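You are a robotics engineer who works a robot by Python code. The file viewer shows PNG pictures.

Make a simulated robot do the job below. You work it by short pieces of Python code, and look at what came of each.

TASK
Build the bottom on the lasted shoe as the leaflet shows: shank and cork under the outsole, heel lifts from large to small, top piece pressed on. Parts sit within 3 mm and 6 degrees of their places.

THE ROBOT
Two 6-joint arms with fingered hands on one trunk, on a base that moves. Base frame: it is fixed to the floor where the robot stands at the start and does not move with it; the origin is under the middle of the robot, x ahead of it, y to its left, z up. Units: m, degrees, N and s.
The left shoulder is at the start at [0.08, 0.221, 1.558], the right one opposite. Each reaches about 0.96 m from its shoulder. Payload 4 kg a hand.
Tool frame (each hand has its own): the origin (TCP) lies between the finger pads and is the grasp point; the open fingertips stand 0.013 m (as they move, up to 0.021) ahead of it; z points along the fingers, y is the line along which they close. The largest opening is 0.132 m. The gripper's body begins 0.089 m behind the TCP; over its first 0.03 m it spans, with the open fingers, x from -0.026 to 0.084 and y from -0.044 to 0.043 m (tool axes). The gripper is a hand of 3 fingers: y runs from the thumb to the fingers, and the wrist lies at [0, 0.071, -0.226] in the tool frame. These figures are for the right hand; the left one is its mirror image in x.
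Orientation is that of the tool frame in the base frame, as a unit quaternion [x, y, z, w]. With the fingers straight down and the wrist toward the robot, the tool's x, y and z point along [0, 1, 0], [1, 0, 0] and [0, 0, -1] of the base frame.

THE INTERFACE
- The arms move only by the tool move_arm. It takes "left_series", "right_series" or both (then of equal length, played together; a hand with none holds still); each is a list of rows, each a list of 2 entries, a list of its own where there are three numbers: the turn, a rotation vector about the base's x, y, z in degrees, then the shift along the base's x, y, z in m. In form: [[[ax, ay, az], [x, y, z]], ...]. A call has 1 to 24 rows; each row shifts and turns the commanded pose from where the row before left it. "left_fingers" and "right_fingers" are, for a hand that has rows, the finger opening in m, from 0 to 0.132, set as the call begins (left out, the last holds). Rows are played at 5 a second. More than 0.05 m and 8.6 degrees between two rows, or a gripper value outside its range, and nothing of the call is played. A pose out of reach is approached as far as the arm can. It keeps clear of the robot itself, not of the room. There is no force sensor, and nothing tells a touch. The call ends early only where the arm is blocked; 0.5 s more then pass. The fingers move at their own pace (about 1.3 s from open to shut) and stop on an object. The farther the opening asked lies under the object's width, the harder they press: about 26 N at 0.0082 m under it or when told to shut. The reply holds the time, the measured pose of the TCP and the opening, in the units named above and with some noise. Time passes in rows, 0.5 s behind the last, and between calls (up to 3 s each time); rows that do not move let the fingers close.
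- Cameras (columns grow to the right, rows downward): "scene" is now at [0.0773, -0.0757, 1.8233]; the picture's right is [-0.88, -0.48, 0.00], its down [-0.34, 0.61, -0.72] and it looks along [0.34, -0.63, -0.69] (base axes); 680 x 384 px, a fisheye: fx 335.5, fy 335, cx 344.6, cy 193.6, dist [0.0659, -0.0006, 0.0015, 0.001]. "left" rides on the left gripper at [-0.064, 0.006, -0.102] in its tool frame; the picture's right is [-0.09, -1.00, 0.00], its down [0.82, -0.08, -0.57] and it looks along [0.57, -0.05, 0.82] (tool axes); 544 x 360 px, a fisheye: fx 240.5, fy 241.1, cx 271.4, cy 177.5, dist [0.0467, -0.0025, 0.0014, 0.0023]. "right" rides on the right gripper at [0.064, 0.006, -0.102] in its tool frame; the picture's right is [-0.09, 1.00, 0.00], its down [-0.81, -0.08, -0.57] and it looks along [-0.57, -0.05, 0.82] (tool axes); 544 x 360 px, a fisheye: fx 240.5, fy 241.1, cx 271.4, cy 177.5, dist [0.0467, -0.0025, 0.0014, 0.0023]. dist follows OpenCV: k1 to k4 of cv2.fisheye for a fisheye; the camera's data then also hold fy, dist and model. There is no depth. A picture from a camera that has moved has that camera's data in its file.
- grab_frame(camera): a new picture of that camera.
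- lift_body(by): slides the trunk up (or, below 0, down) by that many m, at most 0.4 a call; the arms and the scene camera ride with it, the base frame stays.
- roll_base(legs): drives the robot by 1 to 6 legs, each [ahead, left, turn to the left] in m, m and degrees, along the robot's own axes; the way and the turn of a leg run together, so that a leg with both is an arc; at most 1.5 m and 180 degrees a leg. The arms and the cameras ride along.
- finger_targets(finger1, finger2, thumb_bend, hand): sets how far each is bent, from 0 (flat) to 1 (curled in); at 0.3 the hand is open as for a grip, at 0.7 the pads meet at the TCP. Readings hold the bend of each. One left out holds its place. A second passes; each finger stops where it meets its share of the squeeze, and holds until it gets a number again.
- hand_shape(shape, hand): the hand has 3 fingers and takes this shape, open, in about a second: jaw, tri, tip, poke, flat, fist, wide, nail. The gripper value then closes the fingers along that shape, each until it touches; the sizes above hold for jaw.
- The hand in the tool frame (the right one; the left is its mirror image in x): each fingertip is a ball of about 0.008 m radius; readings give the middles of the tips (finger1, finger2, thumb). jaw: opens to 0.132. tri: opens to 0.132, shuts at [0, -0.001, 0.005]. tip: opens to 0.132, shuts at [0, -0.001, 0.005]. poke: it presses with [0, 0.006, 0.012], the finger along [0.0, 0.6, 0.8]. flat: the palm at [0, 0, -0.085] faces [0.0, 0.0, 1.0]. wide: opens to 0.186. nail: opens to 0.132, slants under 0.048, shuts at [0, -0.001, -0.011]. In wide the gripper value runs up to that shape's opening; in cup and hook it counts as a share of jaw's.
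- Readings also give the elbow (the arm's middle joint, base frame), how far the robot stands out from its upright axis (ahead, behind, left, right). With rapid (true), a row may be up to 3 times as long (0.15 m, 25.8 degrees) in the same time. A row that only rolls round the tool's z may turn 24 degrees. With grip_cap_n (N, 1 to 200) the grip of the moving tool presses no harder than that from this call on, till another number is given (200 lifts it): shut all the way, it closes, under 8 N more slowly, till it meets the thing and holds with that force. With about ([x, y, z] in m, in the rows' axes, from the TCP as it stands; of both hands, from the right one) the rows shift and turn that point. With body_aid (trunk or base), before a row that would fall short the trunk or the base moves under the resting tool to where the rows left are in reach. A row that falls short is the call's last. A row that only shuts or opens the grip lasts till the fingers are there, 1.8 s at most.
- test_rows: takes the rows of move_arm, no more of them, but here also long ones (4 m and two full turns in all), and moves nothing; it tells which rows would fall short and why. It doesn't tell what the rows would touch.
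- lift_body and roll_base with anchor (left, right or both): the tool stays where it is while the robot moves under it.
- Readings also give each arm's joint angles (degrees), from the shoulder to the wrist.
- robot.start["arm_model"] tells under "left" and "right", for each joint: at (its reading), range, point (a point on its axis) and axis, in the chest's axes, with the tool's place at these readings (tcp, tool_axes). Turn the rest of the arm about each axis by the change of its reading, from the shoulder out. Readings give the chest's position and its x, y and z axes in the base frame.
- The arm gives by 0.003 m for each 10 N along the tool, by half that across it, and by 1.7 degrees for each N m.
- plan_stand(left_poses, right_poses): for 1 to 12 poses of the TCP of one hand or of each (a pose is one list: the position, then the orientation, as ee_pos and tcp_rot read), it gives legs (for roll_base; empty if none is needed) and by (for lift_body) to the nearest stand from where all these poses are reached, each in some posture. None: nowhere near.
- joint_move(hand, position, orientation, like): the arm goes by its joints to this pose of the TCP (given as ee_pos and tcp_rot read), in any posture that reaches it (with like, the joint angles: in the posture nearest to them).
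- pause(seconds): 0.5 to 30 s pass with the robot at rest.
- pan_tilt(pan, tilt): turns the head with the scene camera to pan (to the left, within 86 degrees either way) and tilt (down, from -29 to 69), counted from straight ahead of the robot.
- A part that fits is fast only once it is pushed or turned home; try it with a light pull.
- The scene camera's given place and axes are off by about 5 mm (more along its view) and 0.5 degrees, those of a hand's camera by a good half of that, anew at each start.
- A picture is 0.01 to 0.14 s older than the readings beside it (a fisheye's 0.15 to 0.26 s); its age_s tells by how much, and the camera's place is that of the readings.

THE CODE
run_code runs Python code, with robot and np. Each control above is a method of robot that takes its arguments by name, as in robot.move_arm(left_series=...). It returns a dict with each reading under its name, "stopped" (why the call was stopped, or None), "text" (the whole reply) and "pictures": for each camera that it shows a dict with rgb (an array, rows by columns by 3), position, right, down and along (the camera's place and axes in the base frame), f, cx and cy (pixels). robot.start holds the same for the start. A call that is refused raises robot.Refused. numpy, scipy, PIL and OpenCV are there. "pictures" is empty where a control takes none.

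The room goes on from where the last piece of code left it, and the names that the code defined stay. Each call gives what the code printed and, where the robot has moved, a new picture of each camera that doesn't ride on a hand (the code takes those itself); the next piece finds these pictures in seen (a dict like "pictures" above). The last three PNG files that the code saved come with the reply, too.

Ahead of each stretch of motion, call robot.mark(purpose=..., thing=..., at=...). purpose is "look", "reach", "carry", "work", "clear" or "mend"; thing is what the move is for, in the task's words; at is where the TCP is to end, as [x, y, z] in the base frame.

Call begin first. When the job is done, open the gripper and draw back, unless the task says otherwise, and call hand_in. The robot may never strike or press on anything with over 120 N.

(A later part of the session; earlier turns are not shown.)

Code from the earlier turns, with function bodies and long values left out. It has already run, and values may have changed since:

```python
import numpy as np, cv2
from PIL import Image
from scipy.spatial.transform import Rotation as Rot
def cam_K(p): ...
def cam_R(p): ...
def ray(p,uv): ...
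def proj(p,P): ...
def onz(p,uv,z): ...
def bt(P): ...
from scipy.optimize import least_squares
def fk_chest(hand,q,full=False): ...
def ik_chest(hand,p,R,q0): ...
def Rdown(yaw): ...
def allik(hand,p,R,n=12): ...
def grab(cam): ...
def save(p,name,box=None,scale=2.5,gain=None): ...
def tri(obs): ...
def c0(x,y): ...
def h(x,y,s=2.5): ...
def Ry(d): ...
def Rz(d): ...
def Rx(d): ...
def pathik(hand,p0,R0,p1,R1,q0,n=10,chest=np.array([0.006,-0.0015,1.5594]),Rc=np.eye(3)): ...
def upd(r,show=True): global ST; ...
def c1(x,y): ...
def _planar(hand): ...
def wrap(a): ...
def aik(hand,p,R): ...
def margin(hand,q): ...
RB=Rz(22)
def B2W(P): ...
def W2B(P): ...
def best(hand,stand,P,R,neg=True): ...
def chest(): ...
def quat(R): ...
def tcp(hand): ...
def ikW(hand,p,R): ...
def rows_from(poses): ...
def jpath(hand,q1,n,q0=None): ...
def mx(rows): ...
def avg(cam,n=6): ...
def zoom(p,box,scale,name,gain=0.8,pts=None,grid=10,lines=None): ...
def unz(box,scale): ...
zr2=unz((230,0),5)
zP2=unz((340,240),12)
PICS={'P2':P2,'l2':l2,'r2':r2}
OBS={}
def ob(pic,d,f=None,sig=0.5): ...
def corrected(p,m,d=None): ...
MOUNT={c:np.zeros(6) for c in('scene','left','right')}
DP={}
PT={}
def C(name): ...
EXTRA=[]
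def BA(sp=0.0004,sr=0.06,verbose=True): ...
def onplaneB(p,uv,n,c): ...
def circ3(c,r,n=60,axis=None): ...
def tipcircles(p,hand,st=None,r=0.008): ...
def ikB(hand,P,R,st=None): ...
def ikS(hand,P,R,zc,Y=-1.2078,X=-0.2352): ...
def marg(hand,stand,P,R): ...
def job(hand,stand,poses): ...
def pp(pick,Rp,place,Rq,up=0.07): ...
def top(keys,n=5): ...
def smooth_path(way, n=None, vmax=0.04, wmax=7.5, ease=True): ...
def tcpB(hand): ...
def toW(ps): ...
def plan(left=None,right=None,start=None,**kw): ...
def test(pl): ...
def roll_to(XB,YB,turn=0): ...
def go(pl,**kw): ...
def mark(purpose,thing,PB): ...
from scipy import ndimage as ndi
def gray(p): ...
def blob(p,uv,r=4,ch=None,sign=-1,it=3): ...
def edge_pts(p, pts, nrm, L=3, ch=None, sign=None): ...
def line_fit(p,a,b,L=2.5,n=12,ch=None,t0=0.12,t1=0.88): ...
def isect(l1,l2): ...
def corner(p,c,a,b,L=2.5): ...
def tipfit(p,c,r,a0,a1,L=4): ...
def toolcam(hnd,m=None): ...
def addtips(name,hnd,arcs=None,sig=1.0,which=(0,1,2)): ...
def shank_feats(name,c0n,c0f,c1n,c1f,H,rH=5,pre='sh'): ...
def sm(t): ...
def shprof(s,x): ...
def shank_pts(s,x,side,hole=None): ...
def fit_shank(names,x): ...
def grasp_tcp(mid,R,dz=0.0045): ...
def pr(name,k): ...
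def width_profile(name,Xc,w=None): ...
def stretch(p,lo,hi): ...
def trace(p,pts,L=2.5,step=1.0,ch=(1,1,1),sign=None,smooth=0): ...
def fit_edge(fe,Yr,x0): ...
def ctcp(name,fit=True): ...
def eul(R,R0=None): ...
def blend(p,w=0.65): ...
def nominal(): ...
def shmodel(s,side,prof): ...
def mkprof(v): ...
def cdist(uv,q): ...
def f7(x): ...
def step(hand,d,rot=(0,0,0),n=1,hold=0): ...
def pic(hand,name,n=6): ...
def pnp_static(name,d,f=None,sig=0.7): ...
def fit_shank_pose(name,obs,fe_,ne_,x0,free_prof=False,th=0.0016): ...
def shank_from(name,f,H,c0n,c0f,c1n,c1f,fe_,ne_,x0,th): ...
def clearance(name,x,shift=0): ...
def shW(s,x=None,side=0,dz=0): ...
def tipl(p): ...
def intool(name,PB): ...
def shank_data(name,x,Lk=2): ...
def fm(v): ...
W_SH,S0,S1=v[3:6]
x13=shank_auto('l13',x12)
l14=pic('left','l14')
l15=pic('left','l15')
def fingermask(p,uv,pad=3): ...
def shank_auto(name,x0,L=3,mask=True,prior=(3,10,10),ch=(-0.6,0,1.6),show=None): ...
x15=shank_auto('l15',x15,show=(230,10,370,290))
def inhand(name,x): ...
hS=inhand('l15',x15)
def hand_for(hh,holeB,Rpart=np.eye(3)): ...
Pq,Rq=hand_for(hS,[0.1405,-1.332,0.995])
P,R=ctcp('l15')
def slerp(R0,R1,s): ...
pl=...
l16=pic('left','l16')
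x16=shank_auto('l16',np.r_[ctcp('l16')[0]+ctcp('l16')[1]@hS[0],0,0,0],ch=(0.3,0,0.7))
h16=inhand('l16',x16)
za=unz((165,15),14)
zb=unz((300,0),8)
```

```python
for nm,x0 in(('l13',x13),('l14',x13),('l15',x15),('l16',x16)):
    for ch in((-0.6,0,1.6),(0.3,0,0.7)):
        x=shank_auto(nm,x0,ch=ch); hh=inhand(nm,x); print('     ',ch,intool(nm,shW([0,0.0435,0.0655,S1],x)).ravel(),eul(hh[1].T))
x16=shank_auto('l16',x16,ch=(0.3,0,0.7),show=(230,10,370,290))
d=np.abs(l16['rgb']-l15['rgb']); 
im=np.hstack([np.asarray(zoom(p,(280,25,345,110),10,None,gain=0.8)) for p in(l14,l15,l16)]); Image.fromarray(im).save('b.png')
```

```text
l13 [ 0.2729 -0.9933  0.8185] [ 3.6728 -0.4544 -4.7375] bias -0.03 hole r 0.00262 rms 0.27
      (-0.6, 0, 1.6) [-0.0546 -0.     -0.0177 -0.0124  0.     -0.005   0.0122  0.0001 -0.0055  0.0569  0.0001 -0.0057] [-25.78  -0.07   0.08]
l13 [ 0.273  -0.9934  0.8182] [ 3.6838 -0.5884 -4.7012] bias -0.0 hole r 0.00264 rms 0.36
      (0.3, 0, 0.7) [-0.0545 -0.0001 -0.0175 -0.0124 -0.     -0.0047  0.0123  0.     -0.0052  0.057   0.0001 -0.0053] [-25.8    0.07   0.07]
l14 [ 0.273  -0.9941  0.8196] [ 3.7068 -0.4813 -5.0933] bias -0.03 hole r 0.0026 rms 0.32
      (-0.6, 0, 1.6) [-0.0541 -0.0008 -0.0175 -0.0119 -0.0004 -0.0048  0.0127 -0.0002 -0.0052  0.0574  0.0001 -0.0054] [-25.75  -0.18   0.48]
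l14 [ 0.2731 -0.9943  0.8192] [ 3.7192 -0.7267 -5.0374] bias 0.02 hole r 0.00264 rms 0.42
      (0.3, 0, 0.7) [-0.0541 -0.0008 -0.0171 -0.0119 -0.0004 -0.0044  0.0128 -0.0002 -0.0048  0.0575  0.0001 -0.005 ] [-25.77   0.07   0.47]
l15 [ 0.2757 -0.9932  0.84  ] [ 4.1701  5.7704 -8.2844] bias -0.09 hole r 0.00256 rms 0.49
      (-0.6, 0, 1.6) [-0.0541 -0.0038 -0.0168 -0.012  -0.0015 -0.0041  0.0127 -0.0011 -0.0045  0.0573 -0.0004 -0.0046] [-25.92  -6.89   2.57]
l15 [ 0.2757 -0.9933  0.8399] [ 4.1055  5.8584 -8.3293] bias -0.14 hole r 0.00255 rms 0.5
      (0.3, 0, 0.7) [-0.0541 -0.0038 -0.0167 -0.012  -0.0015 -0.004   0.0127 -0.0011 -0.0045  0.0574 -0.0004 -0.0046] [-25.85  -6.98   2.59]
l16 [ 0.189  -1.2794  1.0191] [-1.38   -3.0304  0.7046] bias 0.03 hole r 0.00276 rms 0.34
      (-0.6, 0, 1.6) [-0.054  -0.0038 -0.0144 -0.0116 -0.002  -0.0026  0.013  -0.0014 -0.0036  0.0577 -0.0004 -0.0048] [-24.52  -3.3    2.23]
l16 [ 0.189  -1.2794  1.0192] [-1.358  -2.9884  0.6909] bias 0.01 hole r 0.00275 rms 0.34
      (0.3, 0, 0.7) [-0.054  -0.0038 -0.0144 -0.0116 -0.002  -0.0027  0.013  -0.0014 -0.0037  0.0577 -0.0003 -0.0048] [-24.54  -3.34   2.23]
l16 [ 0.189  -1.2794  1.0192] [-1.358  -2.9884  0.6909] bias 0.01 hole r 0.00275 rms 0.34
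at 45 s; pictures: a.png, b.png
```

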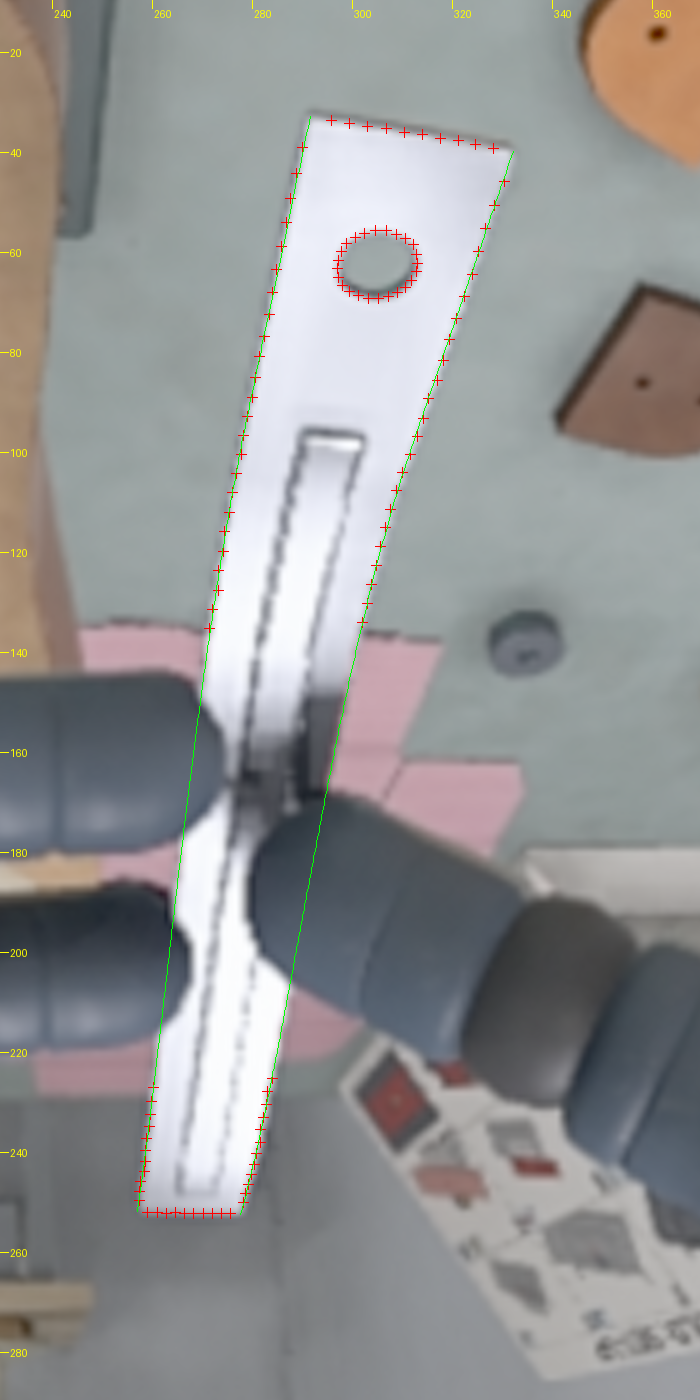

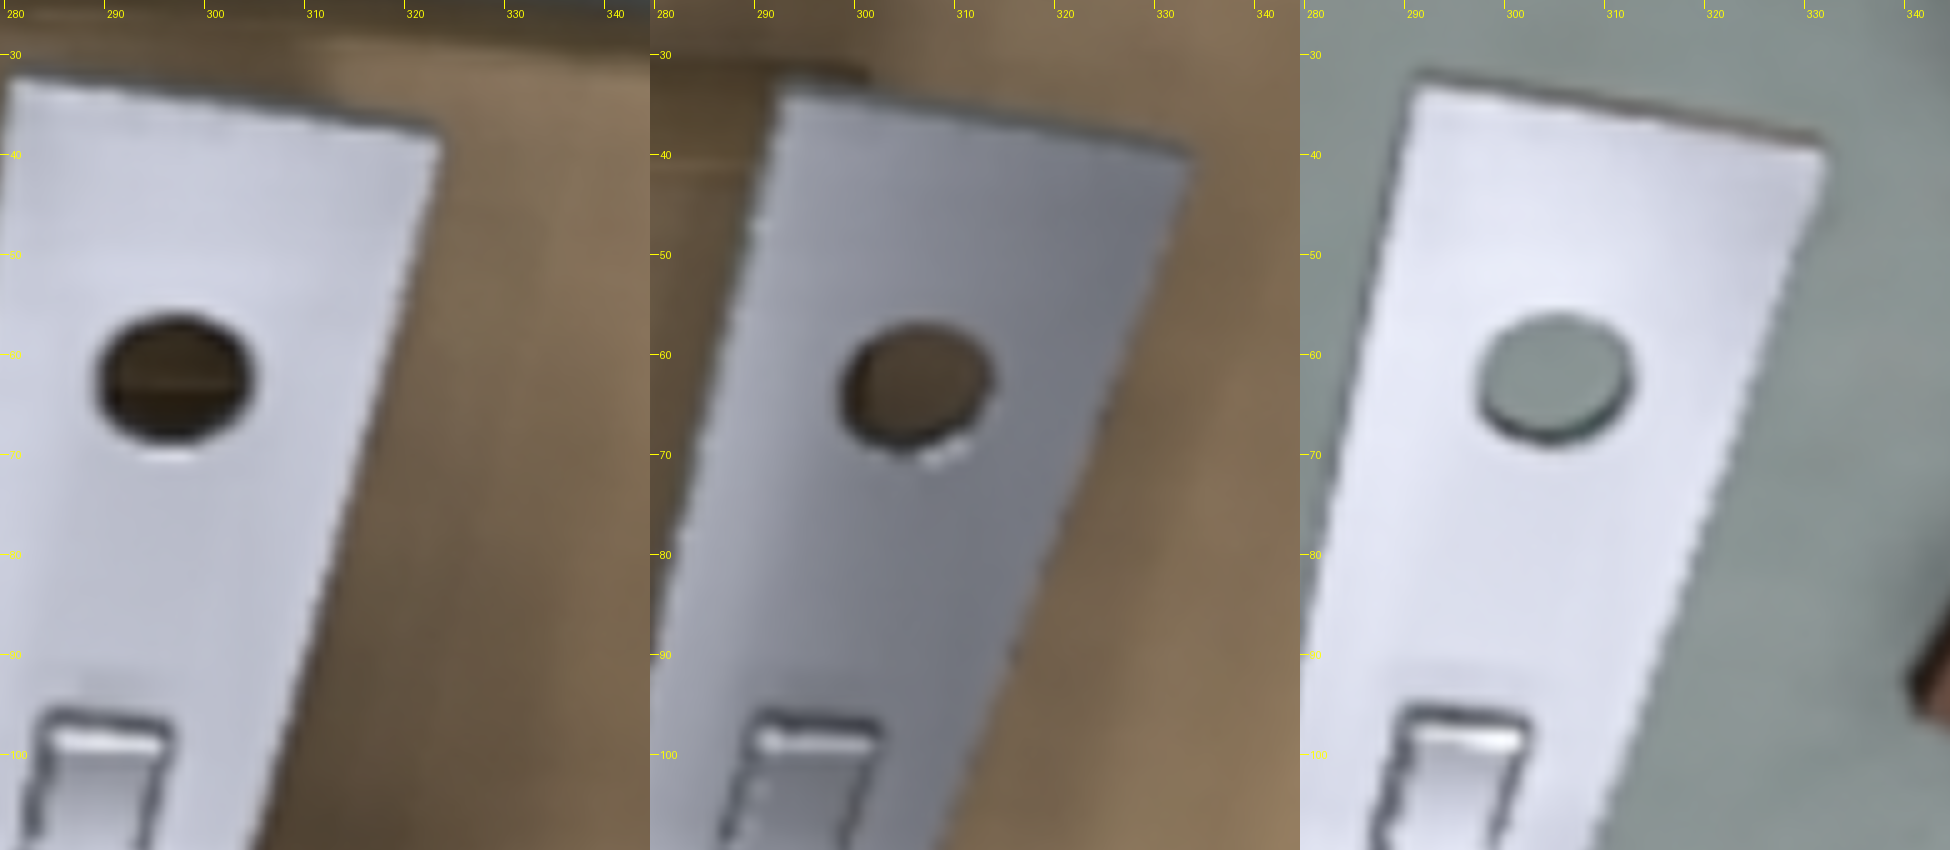

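```python
hS=inhand('l16',x16)
Pq,Rq=hand_for(hS,[0.1388,-1.3342,1.002]); print(Pq,eul(Rq))
P,R=ctcp('l16')
r=go(plan(left=[(Pq,Rq)],start={'left':(P,R)},vmax=0.022))
l17=pic('left','l17')
def part_guess(name,hh): P,R=ctcp(name); return np.r_[P+R@hh[0],Rot.from_matrix(R@hh[1]).as_rotvec()]
x17=shank_auto('l17',part_guess('l17',hS),ch=(0.3,0,0.7)); h17=inhand('l17',x17); print(h17[0],eul(h17[1].T))
zoom(l17,(0,0,544,360),3,'a.png',grid=20,pts=[pr('l17',k) for k in('pin0t','pin1t','pin1b','sl1n','sl1f','cvA','cvB','orH1','brH0','brH1','tnH0','nut')])
zoom(l17,(260,0,360,110),10,'b.png',pts=[pr('l17',k) for k in('pin0t','pin1t','pin1b')])
```

```text
[ 0.1373 -1.3895  1.0112] [-24.54  -3.34   2.23]
left rows 4 max [1.118 0.026] min margin 36.3 end q [ -65.   16.    0.  101.  -31.  -79. -109.]
stopped: None | t 46.6 | base [0.2074, -1.106, 22.7] | chest [0.2106, -1.1096, 1.4395]
  left [0.647, -1.2361, 1.0125] [0.821, -0.53, 0.192, 0.094] w 0.0051 q [-65.3, 15.4, 0.0, 102.6, -30.8, -79.7, -108.9]
  right [0.6463, -1.6808, 1.0999] [-0.003, 1.0, -0.002, 0.002] w 0.1321 q [72.3, 20.2, 0.0, 116.9, -25.2, -102.7, -153.1]
  B left [ 0.1368 -1.3885  1.0125] [[-0.0123, 0.0094, -0.0108], [0.0124, 0.0111, -0.0113], [-0.0004, -0.0093, -0.0123]]
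l17 [ 0.1384 -1.333   1.0036] [ 0.0148 -0.5454  0.1533] bias -0.04 hole r 0.00276 rms 0.29
[-0.054  -0.0039 -0.0144] [-24.56  -2.83   2.27]
at 47 s; pictures: scene, a.png, b.png
```

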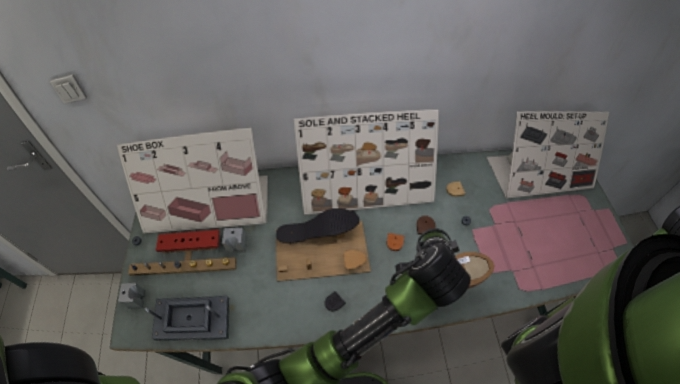

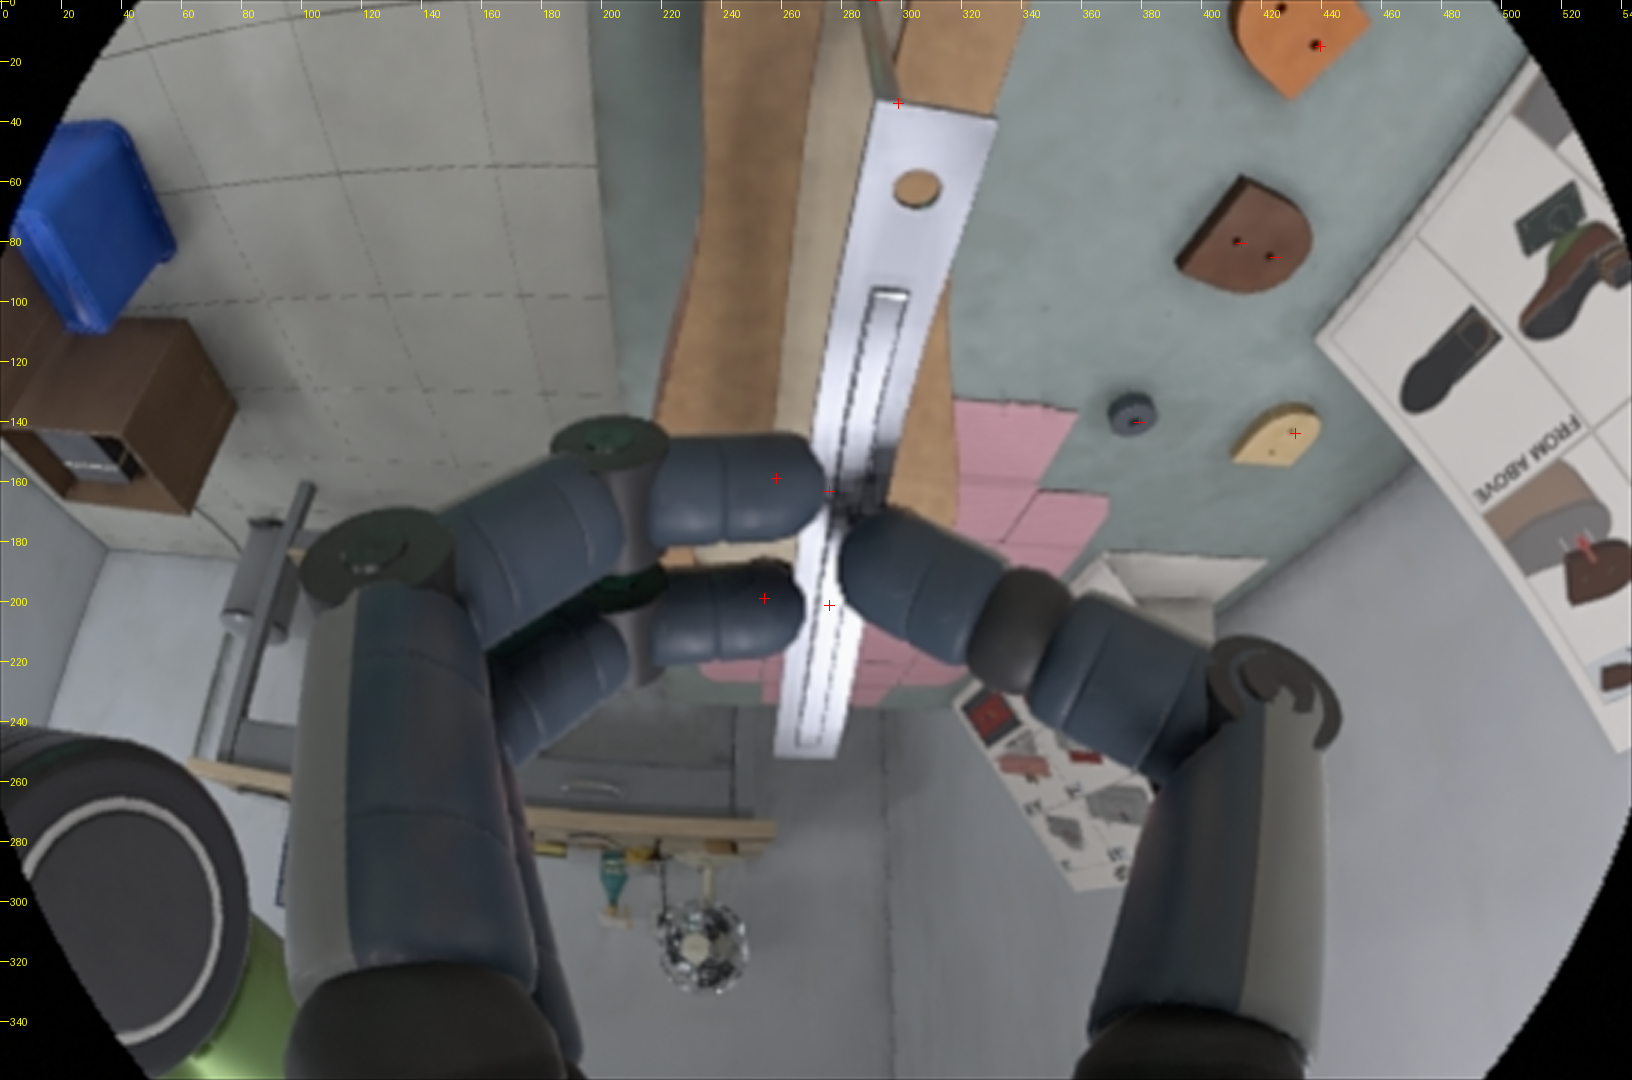

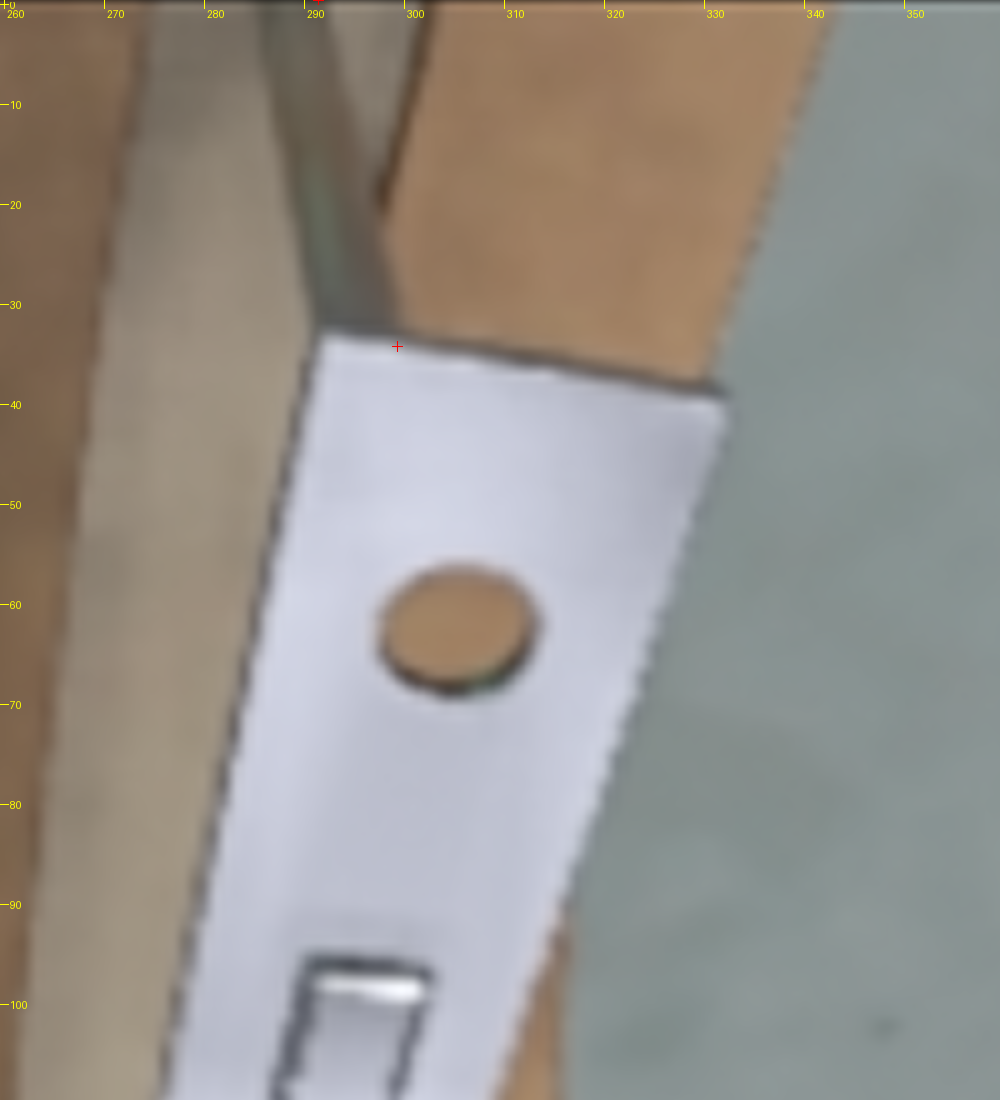

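```python
RPIN=0.00175
def pin_edges(name,k,zs,L=4):
    # returns axis points (mid of both silhouettes) of pin k for heights zs
    p=PICS[name]; c=C(name); A=np.c_[np.tile(PT[k][:2],(len(zs),1)),zs]; uv=proj(c,B2W(A)); d=proj(c,B2W(A+[0,0,0.001]))-uv; d/=np.linalg.norm(d,axis=1)[:,None]; n=np.c_[-d[:,1],d[:,0]]
    w=RPIN/np.linalg.norm(B2W(A)-c['position'],axis=1)*p['f']*1.05
    a=np.asarray(p['rgb'],float); s=np.arange(-L,L+0.01,0.1); out=[]
    def G(P):
        g=[ndi.map_coordinates(a[...,ch],[(P+0.6*n[:,None])[...,1],(P+0.6*n[:,None])[...,0]],order=3,mode='nearest')-ndi.map_coordinates(a[...,ch],[(P-0.6*n[:,None])[...,1],(P-0.6*n[:,None])[...,0]],order=3,mode='nearest') for ch in range(3)]
        return (g[0]*1.3+g[1]*0.3-g[2]*0.6)
    base=uv[:,None]+s[None,:,None]*n[:,None]
    sc=np.sqrt(np.clip(G(base+(w[:,None]*n)[:,None]),0,None))+np.sqrt(np.clip(-G(base-(w[:,None]*n)[:,None]),0,None))
    off=s[np.argmax(sc.sum(0))]
    q1,_=edge_pts(p,uv+(off+w)[:,None]*n,n,1.6,ch=(1.3,0.3,-0.6),sign=1); q2,_=edge_pts(p,uv+(off-w)[:,None]*n,n,1.6,ch=(1.3,0.3,-0.6),sign=-1)
    ok=(uv[:,1]>2)&(uv[:,1]<357)
    return A[ok],((q1+q2)/2)[ok],n[ok],np.vstack([q1[ok],q2[ok]])
def refine(name,points={},lines=[],sp=0.0012,sr=0.12,verbose=True):
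    # points: key or xyz -> (uv,sigma); lines: (XYZ array, image points, normals, sigma)
    p=PICS[name]; m=MOUNT[p['cam']]
    def f(d):
        c=corrected(p,m,d); res=[d[:3]/sp,d[3:]/np.radians(sr)]
        for k,(uv,sg) in points.items(): res.append((proj(c,B2W(PT[k]))[0]-uv)/sg)
        for A,q,n,sg in lines: res.append(((proj(c,B2W(A))-q)*n).sum(1)/sg)
        return np.concatenate(res)
    s=least_squares(f,np.zeros(6),loss='soft_l1',x_scale=0.001); DP[name]=s.x
    cov=np.linalg.inv(s.jac.T@s.jac); Rc=RB.T@cam_R(p)
    if verbose:
        print(name,'shift B mm',(Rc@s.x[:3]*1000).round(2),'+-',(np.sqrt(np.diag(Rc@cov[:3,:3]@Rc.T))*1000).round(2),'rot',np.degrees(Rc@s.x[3:]).round(2))
        print('   ',{k:(proj(C(name),B2W(PT[k]))[0]-uv).round(1).tolist() for k,(uv,sg) in points.items()},[round(float(np.mean(((proj(C(name),B2W(A))-q)*n).sum(1))),2) for A,q,n,sg in lines])
def blobs(name,keys,sg=0.3):
    out={}; p=PICS[name]
    for k in keys:
        uv=pr(name,k); dist=np.linalg.norm(B2W(PT[k])-p['position']); r_=max(2.3,0.0045/dist*p['f'])
        if not(r_+1<uv[1]<358-r_ and 8<uv[0]<536): continue
        g=ndi.gaussian_filter(gray(p),0.8)-ndi.gaussian_filter(gray(p),2.2); u,v=np.round(uv).astype(int); w=3
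        sub=g[max(v-w,0):v+w+1,u-w:u+w+1]; i,j=np.unravel_index(np.argmin(sub),sub.shape)
        out[k]=(blob(p,(u-w+j,max(v-w,0)+i),r_),sg*(1.6 if k=='nut' else 1))
    return out
FAR=['orH0','orH1','brH0','brH1','tnH0','tnH1','nut']
A,q,n,qq=pin_edges('l17','pin1t',np.linspace(0.945,0.974,15))
refine('l17',blobs('l17',FAR),[(A,q,n,0.8)])
x17=part_guess('l17',h17); print(x17[:3],np.degrees(x17[3:]))
zoom(l17,(260,0,360,110),10,'b.png',pts=np.vstack([qq,pr('l17','pin1t')]))
```

```text
l17 shift B mm [1.34 0.07 0.56] +- [0.3  0.65 0.89] rot [-0.07 -0.17  0.18]
    {'orH1': [-0.2, 0.0], 'brH0': [0.2, -0.1], 'brH1': [-0.0, 0.1], 'tnH0': [-0.0, 0.2], 'tnH1': [0.3, 0.0], 'nut': [-0.0, -0.3]} [-0.04]
[ 0.1401 -1.333   1.0042] [-0.0515 -0.712   0.3313]
at 47 s; pictures: b.png
```

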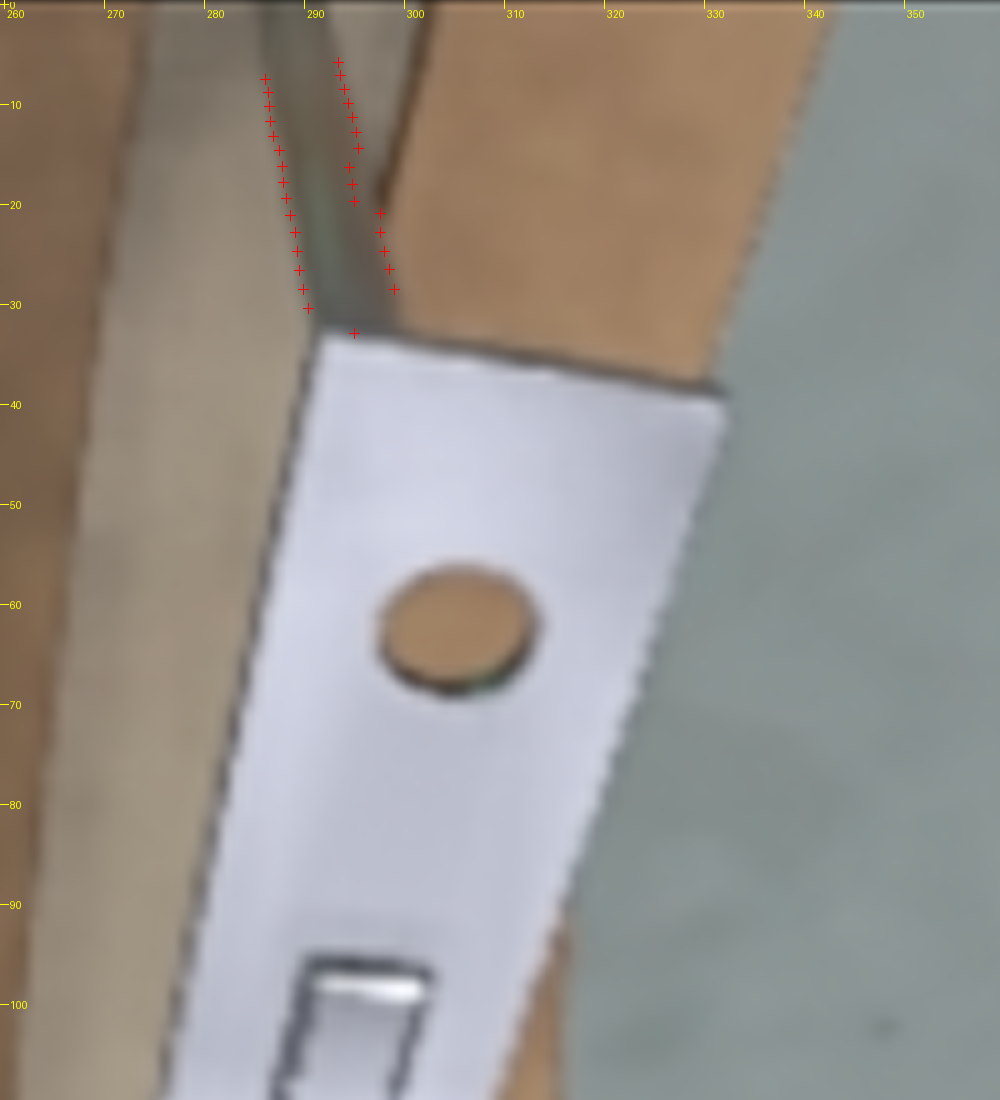

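```python
def move_part(hand,name,hh,holeB,Rpart=np.eye(3),vmax=0.01,**kw):
    P,R=ctcp(name); Pq,Rq=hand_for(hh,holeB,Rpart); print('delta mm',((Pq-P)*1000).round(1),'rot',eul(Rq,R))
    return go(plan(**{hand:[(Pq,Rq)]},start={hand:(P,R)},vmax=vmax),**kw)
r=move_part('left','l17',h17,[0.1388,-1.3342,0.9845])
l18=pic('left','l18')
x18=shank_auto('l18',part_guess('l18',h17),ch=(0.3,0,0.7)); h18=inhand('l18',x18); print(h18[0],eul(h18[1].T))
zoom(l18,(260,0,360,110),10,'b.png',pts=[pr('l18',k) for k in('pin0t','pin1t')])
```

```text
delta mm [ -1.5  -1.2 -19.8] rot [ 0.05  0.71 -0.33]
left rows 2 max [0.393 0.01 ] min margin 36.1 end q [ -65.   15.    0.   99.  -30.  -77. -108.]
stopped: None | t 47.8 | base [0.2074, -1.106, 22.7] | chest [0.2107, -1.1096, 1.4395]
  left [0.6487, -1.2387, 0.9934] [0.82, -0.532, 0.188, 0.098] w 0.0051 q [-65.1, 14.7, 0.0, 100.0, -30.3, -77.1, -107.9]
  right [0.6463, -1.6809, 1.0998] [-0.003, 1.0, -0.002, 0.002] w 0.1321 q [72.4, 20.2, 0.0, 116.9, -25.2, -102.7, -153.1]
  B left [ 0.1374 -1.3915  0.9934] [[-0.0123, 0.0094, -0.0108], [0.0124, 0.0111, -0.0113], [-0.0004, -0.0093, -0.0123]]
l18 [ 0.1387 -1.3352  0.9842] [ 0.4573  0.2537 -0.414 ] bias -0.05 hole r 0.00271 rms 0.31
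[-0.0541 -0.0039 -0.0148] [-24.75  -3.05   2.31]
at 48 s; pictures: scene, b.png
```

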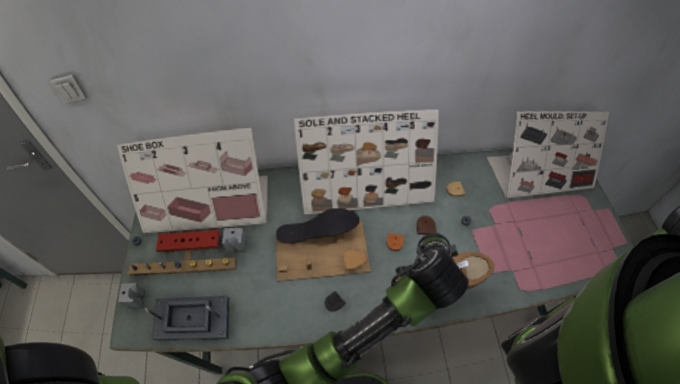

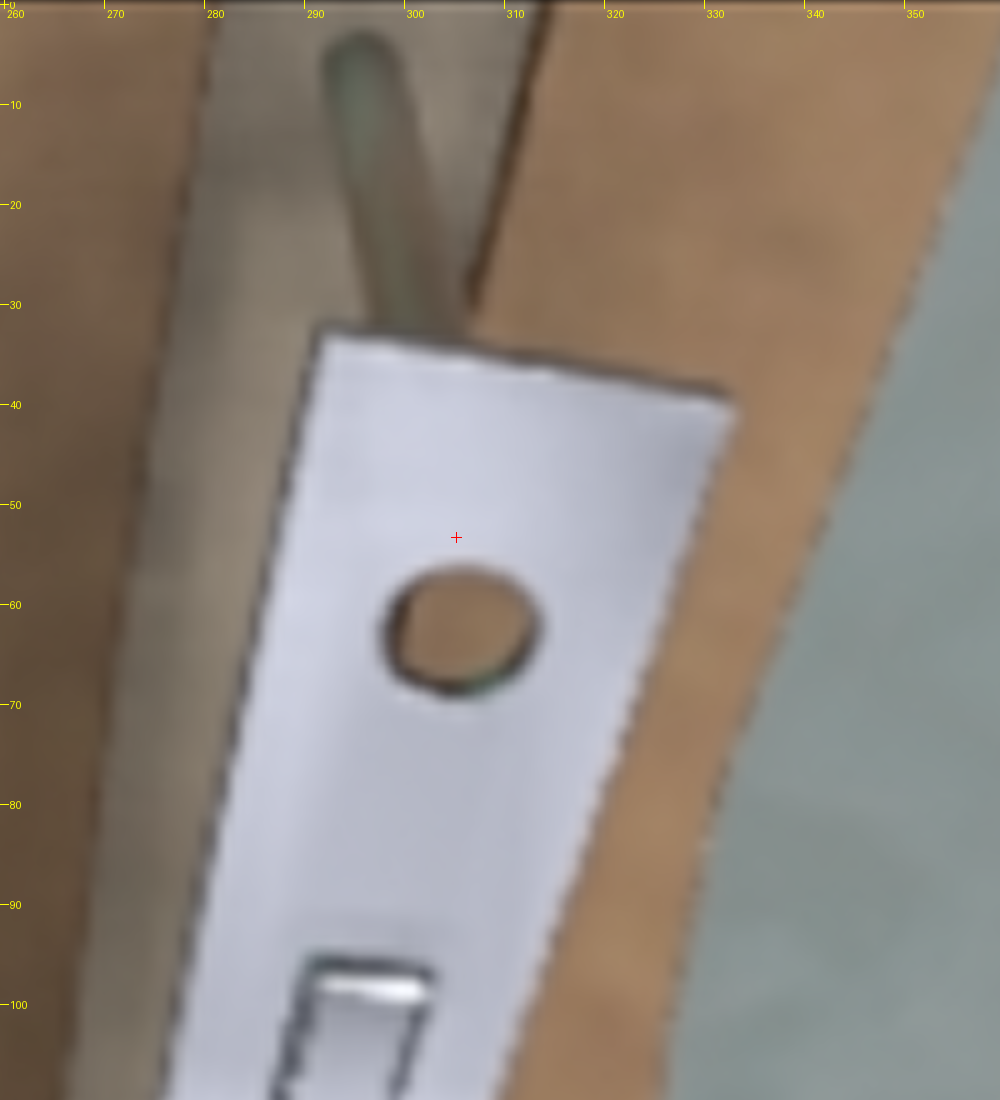

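```python
A,q,n,qq=pin_edges('l18','pin1t',np.linspace(0.939,0.959,12))
print(np.linalg.norm(qq[:len(q)]-qq[len(q):],axis=1).round(1), (np.linalg.norm(B2W(A)-C('l18')['position'],axis=1)).round(3))
pts=blobs('l18',FAR); pts['pin1b']=(np.array([295.6,6.2]),0.5)
refine('l18',pts,[(A,q,n,0.8)])
x18=part_guess('l18',h18); print(x18[:3],np.degrees(x18[3:]))
def ringB(c,r,n=40): t=np.linspace(0,2*np.pi,n); return np.array(c)+r*np.c_[np.cos(t),np.sin(t),0*t]
zoom(l18,(270,0,340,80),14,'b.png',pts=np.vstack([qq,pr('l18','pin1t')]),lines=[proj(C('l18'),B2W(ringB(PT[k],0.0018))) for k in('pin1b','pin1t')])
```

```text
[8.8 8.8 8.6 8.9 9.1 8.7 8.4 8.8 9.1 8.  8.2 8. ] [0.125 0.123 0.121 0.12  0.118 0.116 0.115 0.113 0.111 0.11  0.108 0.106]
l18 shift B mm [ 0.41 -1.22 -0.72] +- [0.22 0.43 0.91] rot [-0.    0.09  0.18]
    {'orH0': [-0.0, 0.0], 'orH1': [-0.1, -0.1], 'brH0': [0.1, -0.2], 'brH1': [-0.1, 0.2], 'tnH0': [0.0, 0.1], 'tnH1': [0.4, -0.0], 'nut': [-0.1, -0.4], 'pin1b': [-0.2, 0.2]} [-0.05]
[ 0.1391 -1.3363  0.9835] [ 0.4532  0.3397 -0.2328]
at 48 s; pictures: b.png
```

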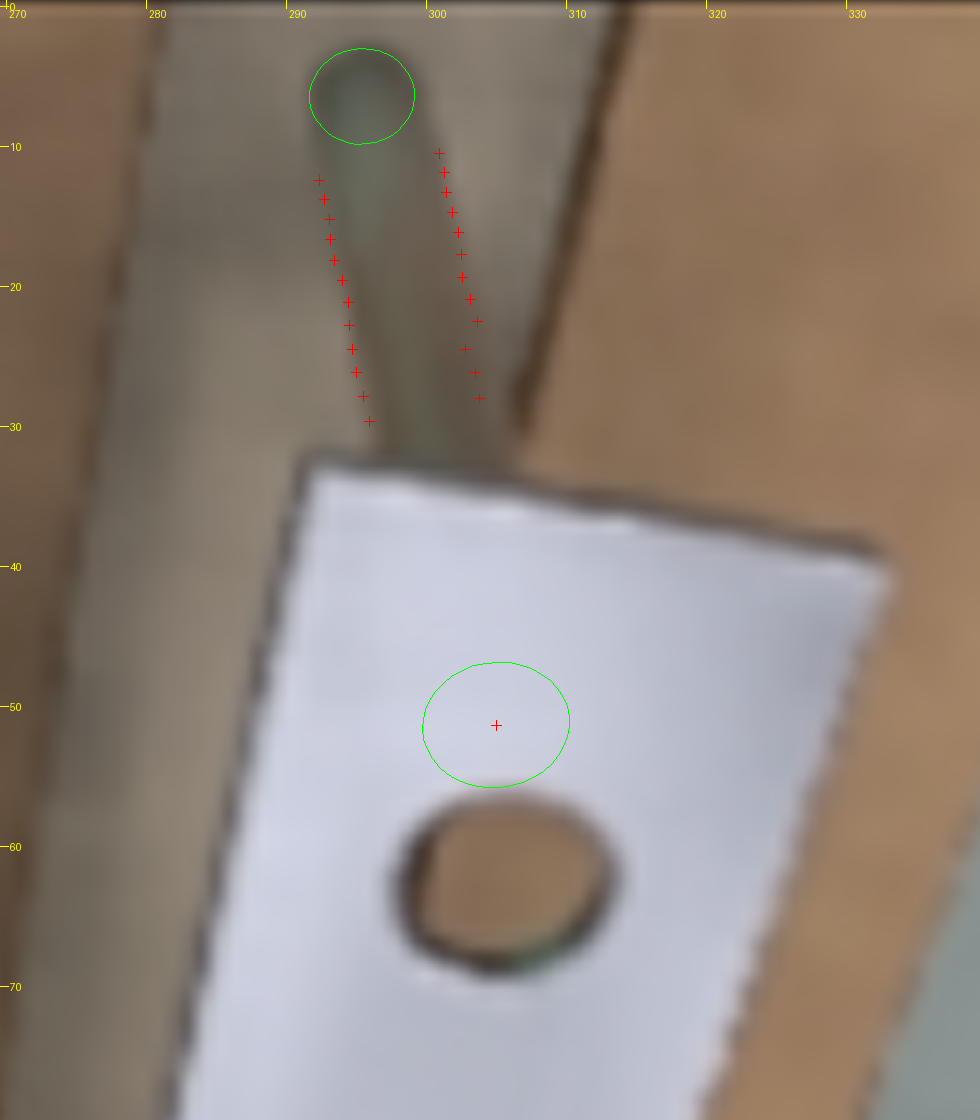

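```python
RPIN=0.002
r=go(step('left',[-0.0003,0.0019,-0.0008]))
l19=pic('left','l19')
def look_shank(name,hh,zs=np.linspace(0.939,0.959,12),base=None,box=(270,0,340,80)):
    x=shank_auto(name,part_guess(name,hh),ch=(0.3,0,0.7)); h_=inhand(name,x); print('in hand',h_[0],eul(h_[1].T))
    A,q,n,qq=pin_edges(name,'pin1t',zs); pts=blobs(name,FAR)
    if base is not None: pts['pin1b']=(np.array(base),0.5)
    refine(name,pts,[(A,q,n,0.8)]); x=part_guess(name,h_); print('hole',x[:3],np.degrees(x[3:]))
    zoom(PICS[name],box,14,'b.png',lines=[proj(C(name),B2W(ringB(PT[k],0.002))) for k in('pin1b','pin1t')]); return x,h_
x19,h19=look_shank('l19',h18)
```

```text
stopped: None | t 48.3 | base [0.2074, -1.106, 22.7] | chest [0.2107, -1.1095, 1.4395]
  left [0.6469, -1.2364, 0.992] [0.82, -0.532, 0.188, 0.098] w 0.0051 q [-65.0, 14.4, 0.0, 100.3, -30.2, -77.0, -108.0]
  right [0.6463, -1.6809, 1.0999] [-0.003, 1.0, -0.002, 0.002] w 0.1321 q [72.4, 20.2, 0.0, 116.9, -25.2, -102.7, -153.1]
  B left [ 0.1366 -1.3887  0.992 ] [[-0.0123, 0.0094, -0.0108], [0.0124, 0.0111, -0.0113], [-0.0004, -0.0093, -0.0123]]
l19 [ 0.1386 -1.3327  0.9832] [ 0.397   0.2746 -0.434 ] bias -0.05 hole r 0.00269 rms 0.31
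in hand [-0.0541 -0.0039 -0.0149] [-24.77  -3.11   2.32]
l19 shift B mm [-0.41 -2.18 -0.83] +- [0.25 0.56 0.83] rot [ 0.   -0.01  0.11]
    {'orH0': [0.0, 0.1], 'orH1': [-0.1, 0.0], 'brH0': [0.2, -0.2], 'brH1': [-0.1, 0.2], 'tnH0': [0.1, -0.1], 'tnH1': [0.1, -0.0], 'nut': [0.1, -0.4]} [0.04]
hole [ 0.1383 -1.3348  0.9824] [ 0.3995  0.269  -0.3194]
at 48 s; pictures: scene, b.png
```

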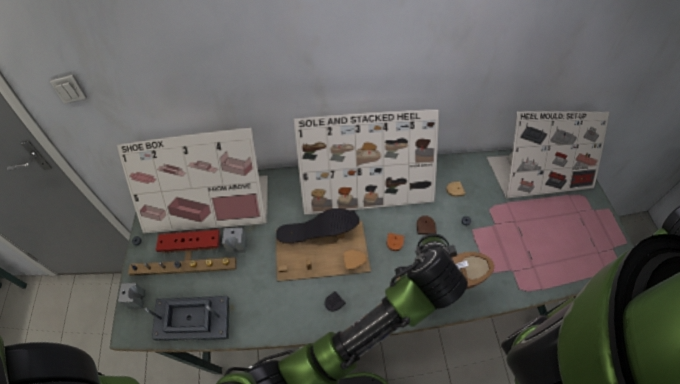

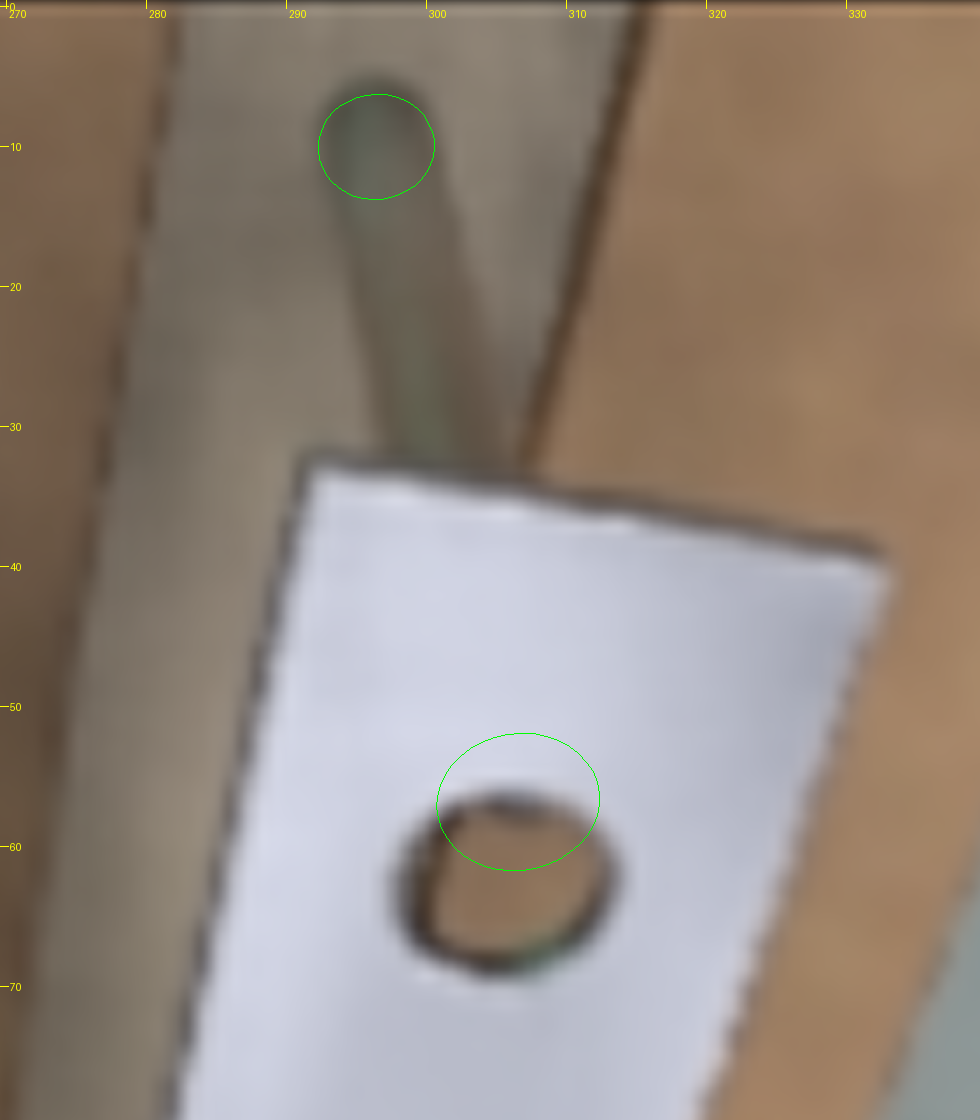

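```python
r=go({'left_series':step('left',[0.0002,0.001,-0.0005])['left_series']+step('left',[0,0,-0.0028])['left_series']})
l20=pic('left','l20'); x20,h20=look_shank('l20',h19,zs=np.linspace(0.939,0.955,10))
```

```text
stopped: None | t 49.1 | base [0.2074, -1.106, 22.7] | chest [0.2107, -1.1096, 1.4395]
  left [0.6481, -1.2361, 0.9894] [0.82, -0.532, 0.188, 0.098] w 0.0051 q [-65.0, 14.3, 0.0, 99.9, -30.2, -76.5, -107.7]
  right [0.6463, -1.6809, 1.0998] [-0.003, 1.0, -0.002, 0.002] w 0.1321 q [72.4, 20.2, 0.0, 116.9, -25.2, -102.7, -153.1]
  B left [ 0.1379 -1.3889  0.9894] [[-0.0123, 0.0094, -0.0108], [0.0124, 0.0111, -0.0113], [-0.0004, -0.0093, -0.0123]]
l20 [ 0.139  -1.3329  0.9805] [ 0.4895  0.373  -0.454 ] bias -0.04 hole r 0.00269 rms 0.3
in hand [-0.0541 -0.0039 -0.0149] [-24.82  -3.16   2.32]
l20 shift B mm [-0.26 -0.87  0.28] +- [0.24 0.52 0.77] rot [-0.01 -0.05  0.13]
    {'orH0': [-0.0, 0.1], 'orH1': [-0.1, 0.0], 'brH0': [0.2, -0.1], 'brH1': [0.0, 0.1], 'tnH0': [0.1, -0.1], 'tnH1': [0.1, 0.0], 'nut': [-0.1, -0.2]} [0.04]
hole [ 0.1388 -1.3337  0.9808] [ 0.4747  0.3199 -0.3255]
at 49 s; pictures: scene, b.png
```

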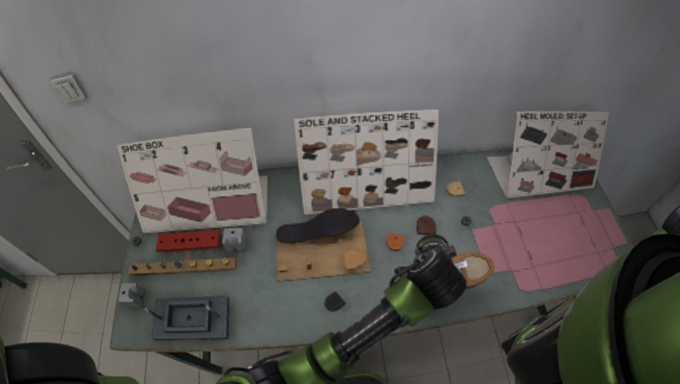

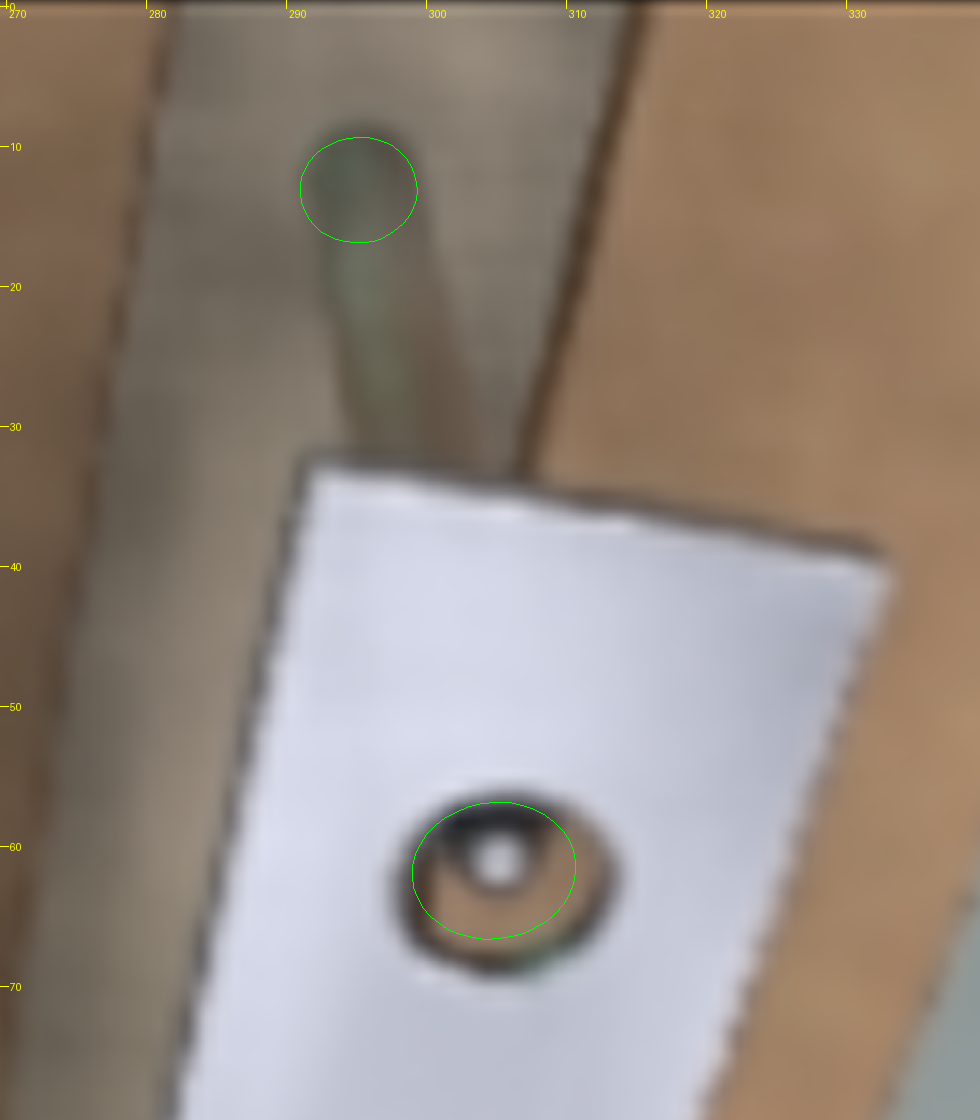

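```python
r=go(step('left',[0,0,-0.018],n=4))
l21=pic('left','l21'); x21=shank_auto('l21',part_guess('l21',h20),ch=(0.3,0,0.7)); h21=inhand('l21',x21); print(h21[0],eul(h21[1].T))
refine('l21',blobs('l21',FAR)); print(part_guess('l21',h21))
zoom(l21,(200,0,400,280),5,'b.png',grid=20,lines=[proj(C('l21'),B2W(ringB(PT[k],0.002))) for k in('pin1b','pin1t','pin0t')])
```

```text
stopped: None | t 50.4 | base [0.2074, -1.1061, 22.7] | chest [0.2111, -1.1113, 1.4405]
  left [0.6461, -1.2361, 0.9708] [0.82, -0.532, 0.188, 0.098] w 0.0048 q [-64.9, 13.5, 0.0, 98.0, -30.6, -74.1, -106.3]
  right [0.6463, -1.6811, 1.0997] [-0.003, 1.0, -0.001, 0.002] w 0.1321 q [72.4, 20.2, 0.0, 116.9, -25.2, -102.7, -153.1]
  B left [ 0.136  -1.3881  0.9708] [[-0.0123, 0.0094, -0.0108], [0.0124, 0.0111, -0.0113], [-0.0004, -0.0093, -0.0123]]
l21 [ 0.1378 -1.3326  0.9643] [ 1.5908  0.3273 -0.6806] bias -0.2 hole r 0.00262 rms 0.41
[-0.053  -0.0038 -0.0168] [-25.89  -3.18   2.58]
l21 shift B mm [ 1.15 -1.   -1.33] +- [0.81 0.62 0.92] rot [ 0.03 -0.    0.14]
    {'orH0': [-0.0, 0.2], 'orH1': [-0.2, 0.1], 'brH0': [-0.0, -0.2], 'brH1': [0.1, 0.1], 'tnH0': [0.4, -0.2], 'tnH1': [0.0, 0.1], 'nut': [-0.1, -0.3]} []
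[ 0.1391 -1.3335  0.963   0.0282  0.0057 -0.0094]
at 50 s; pictures: scene, b.png
```

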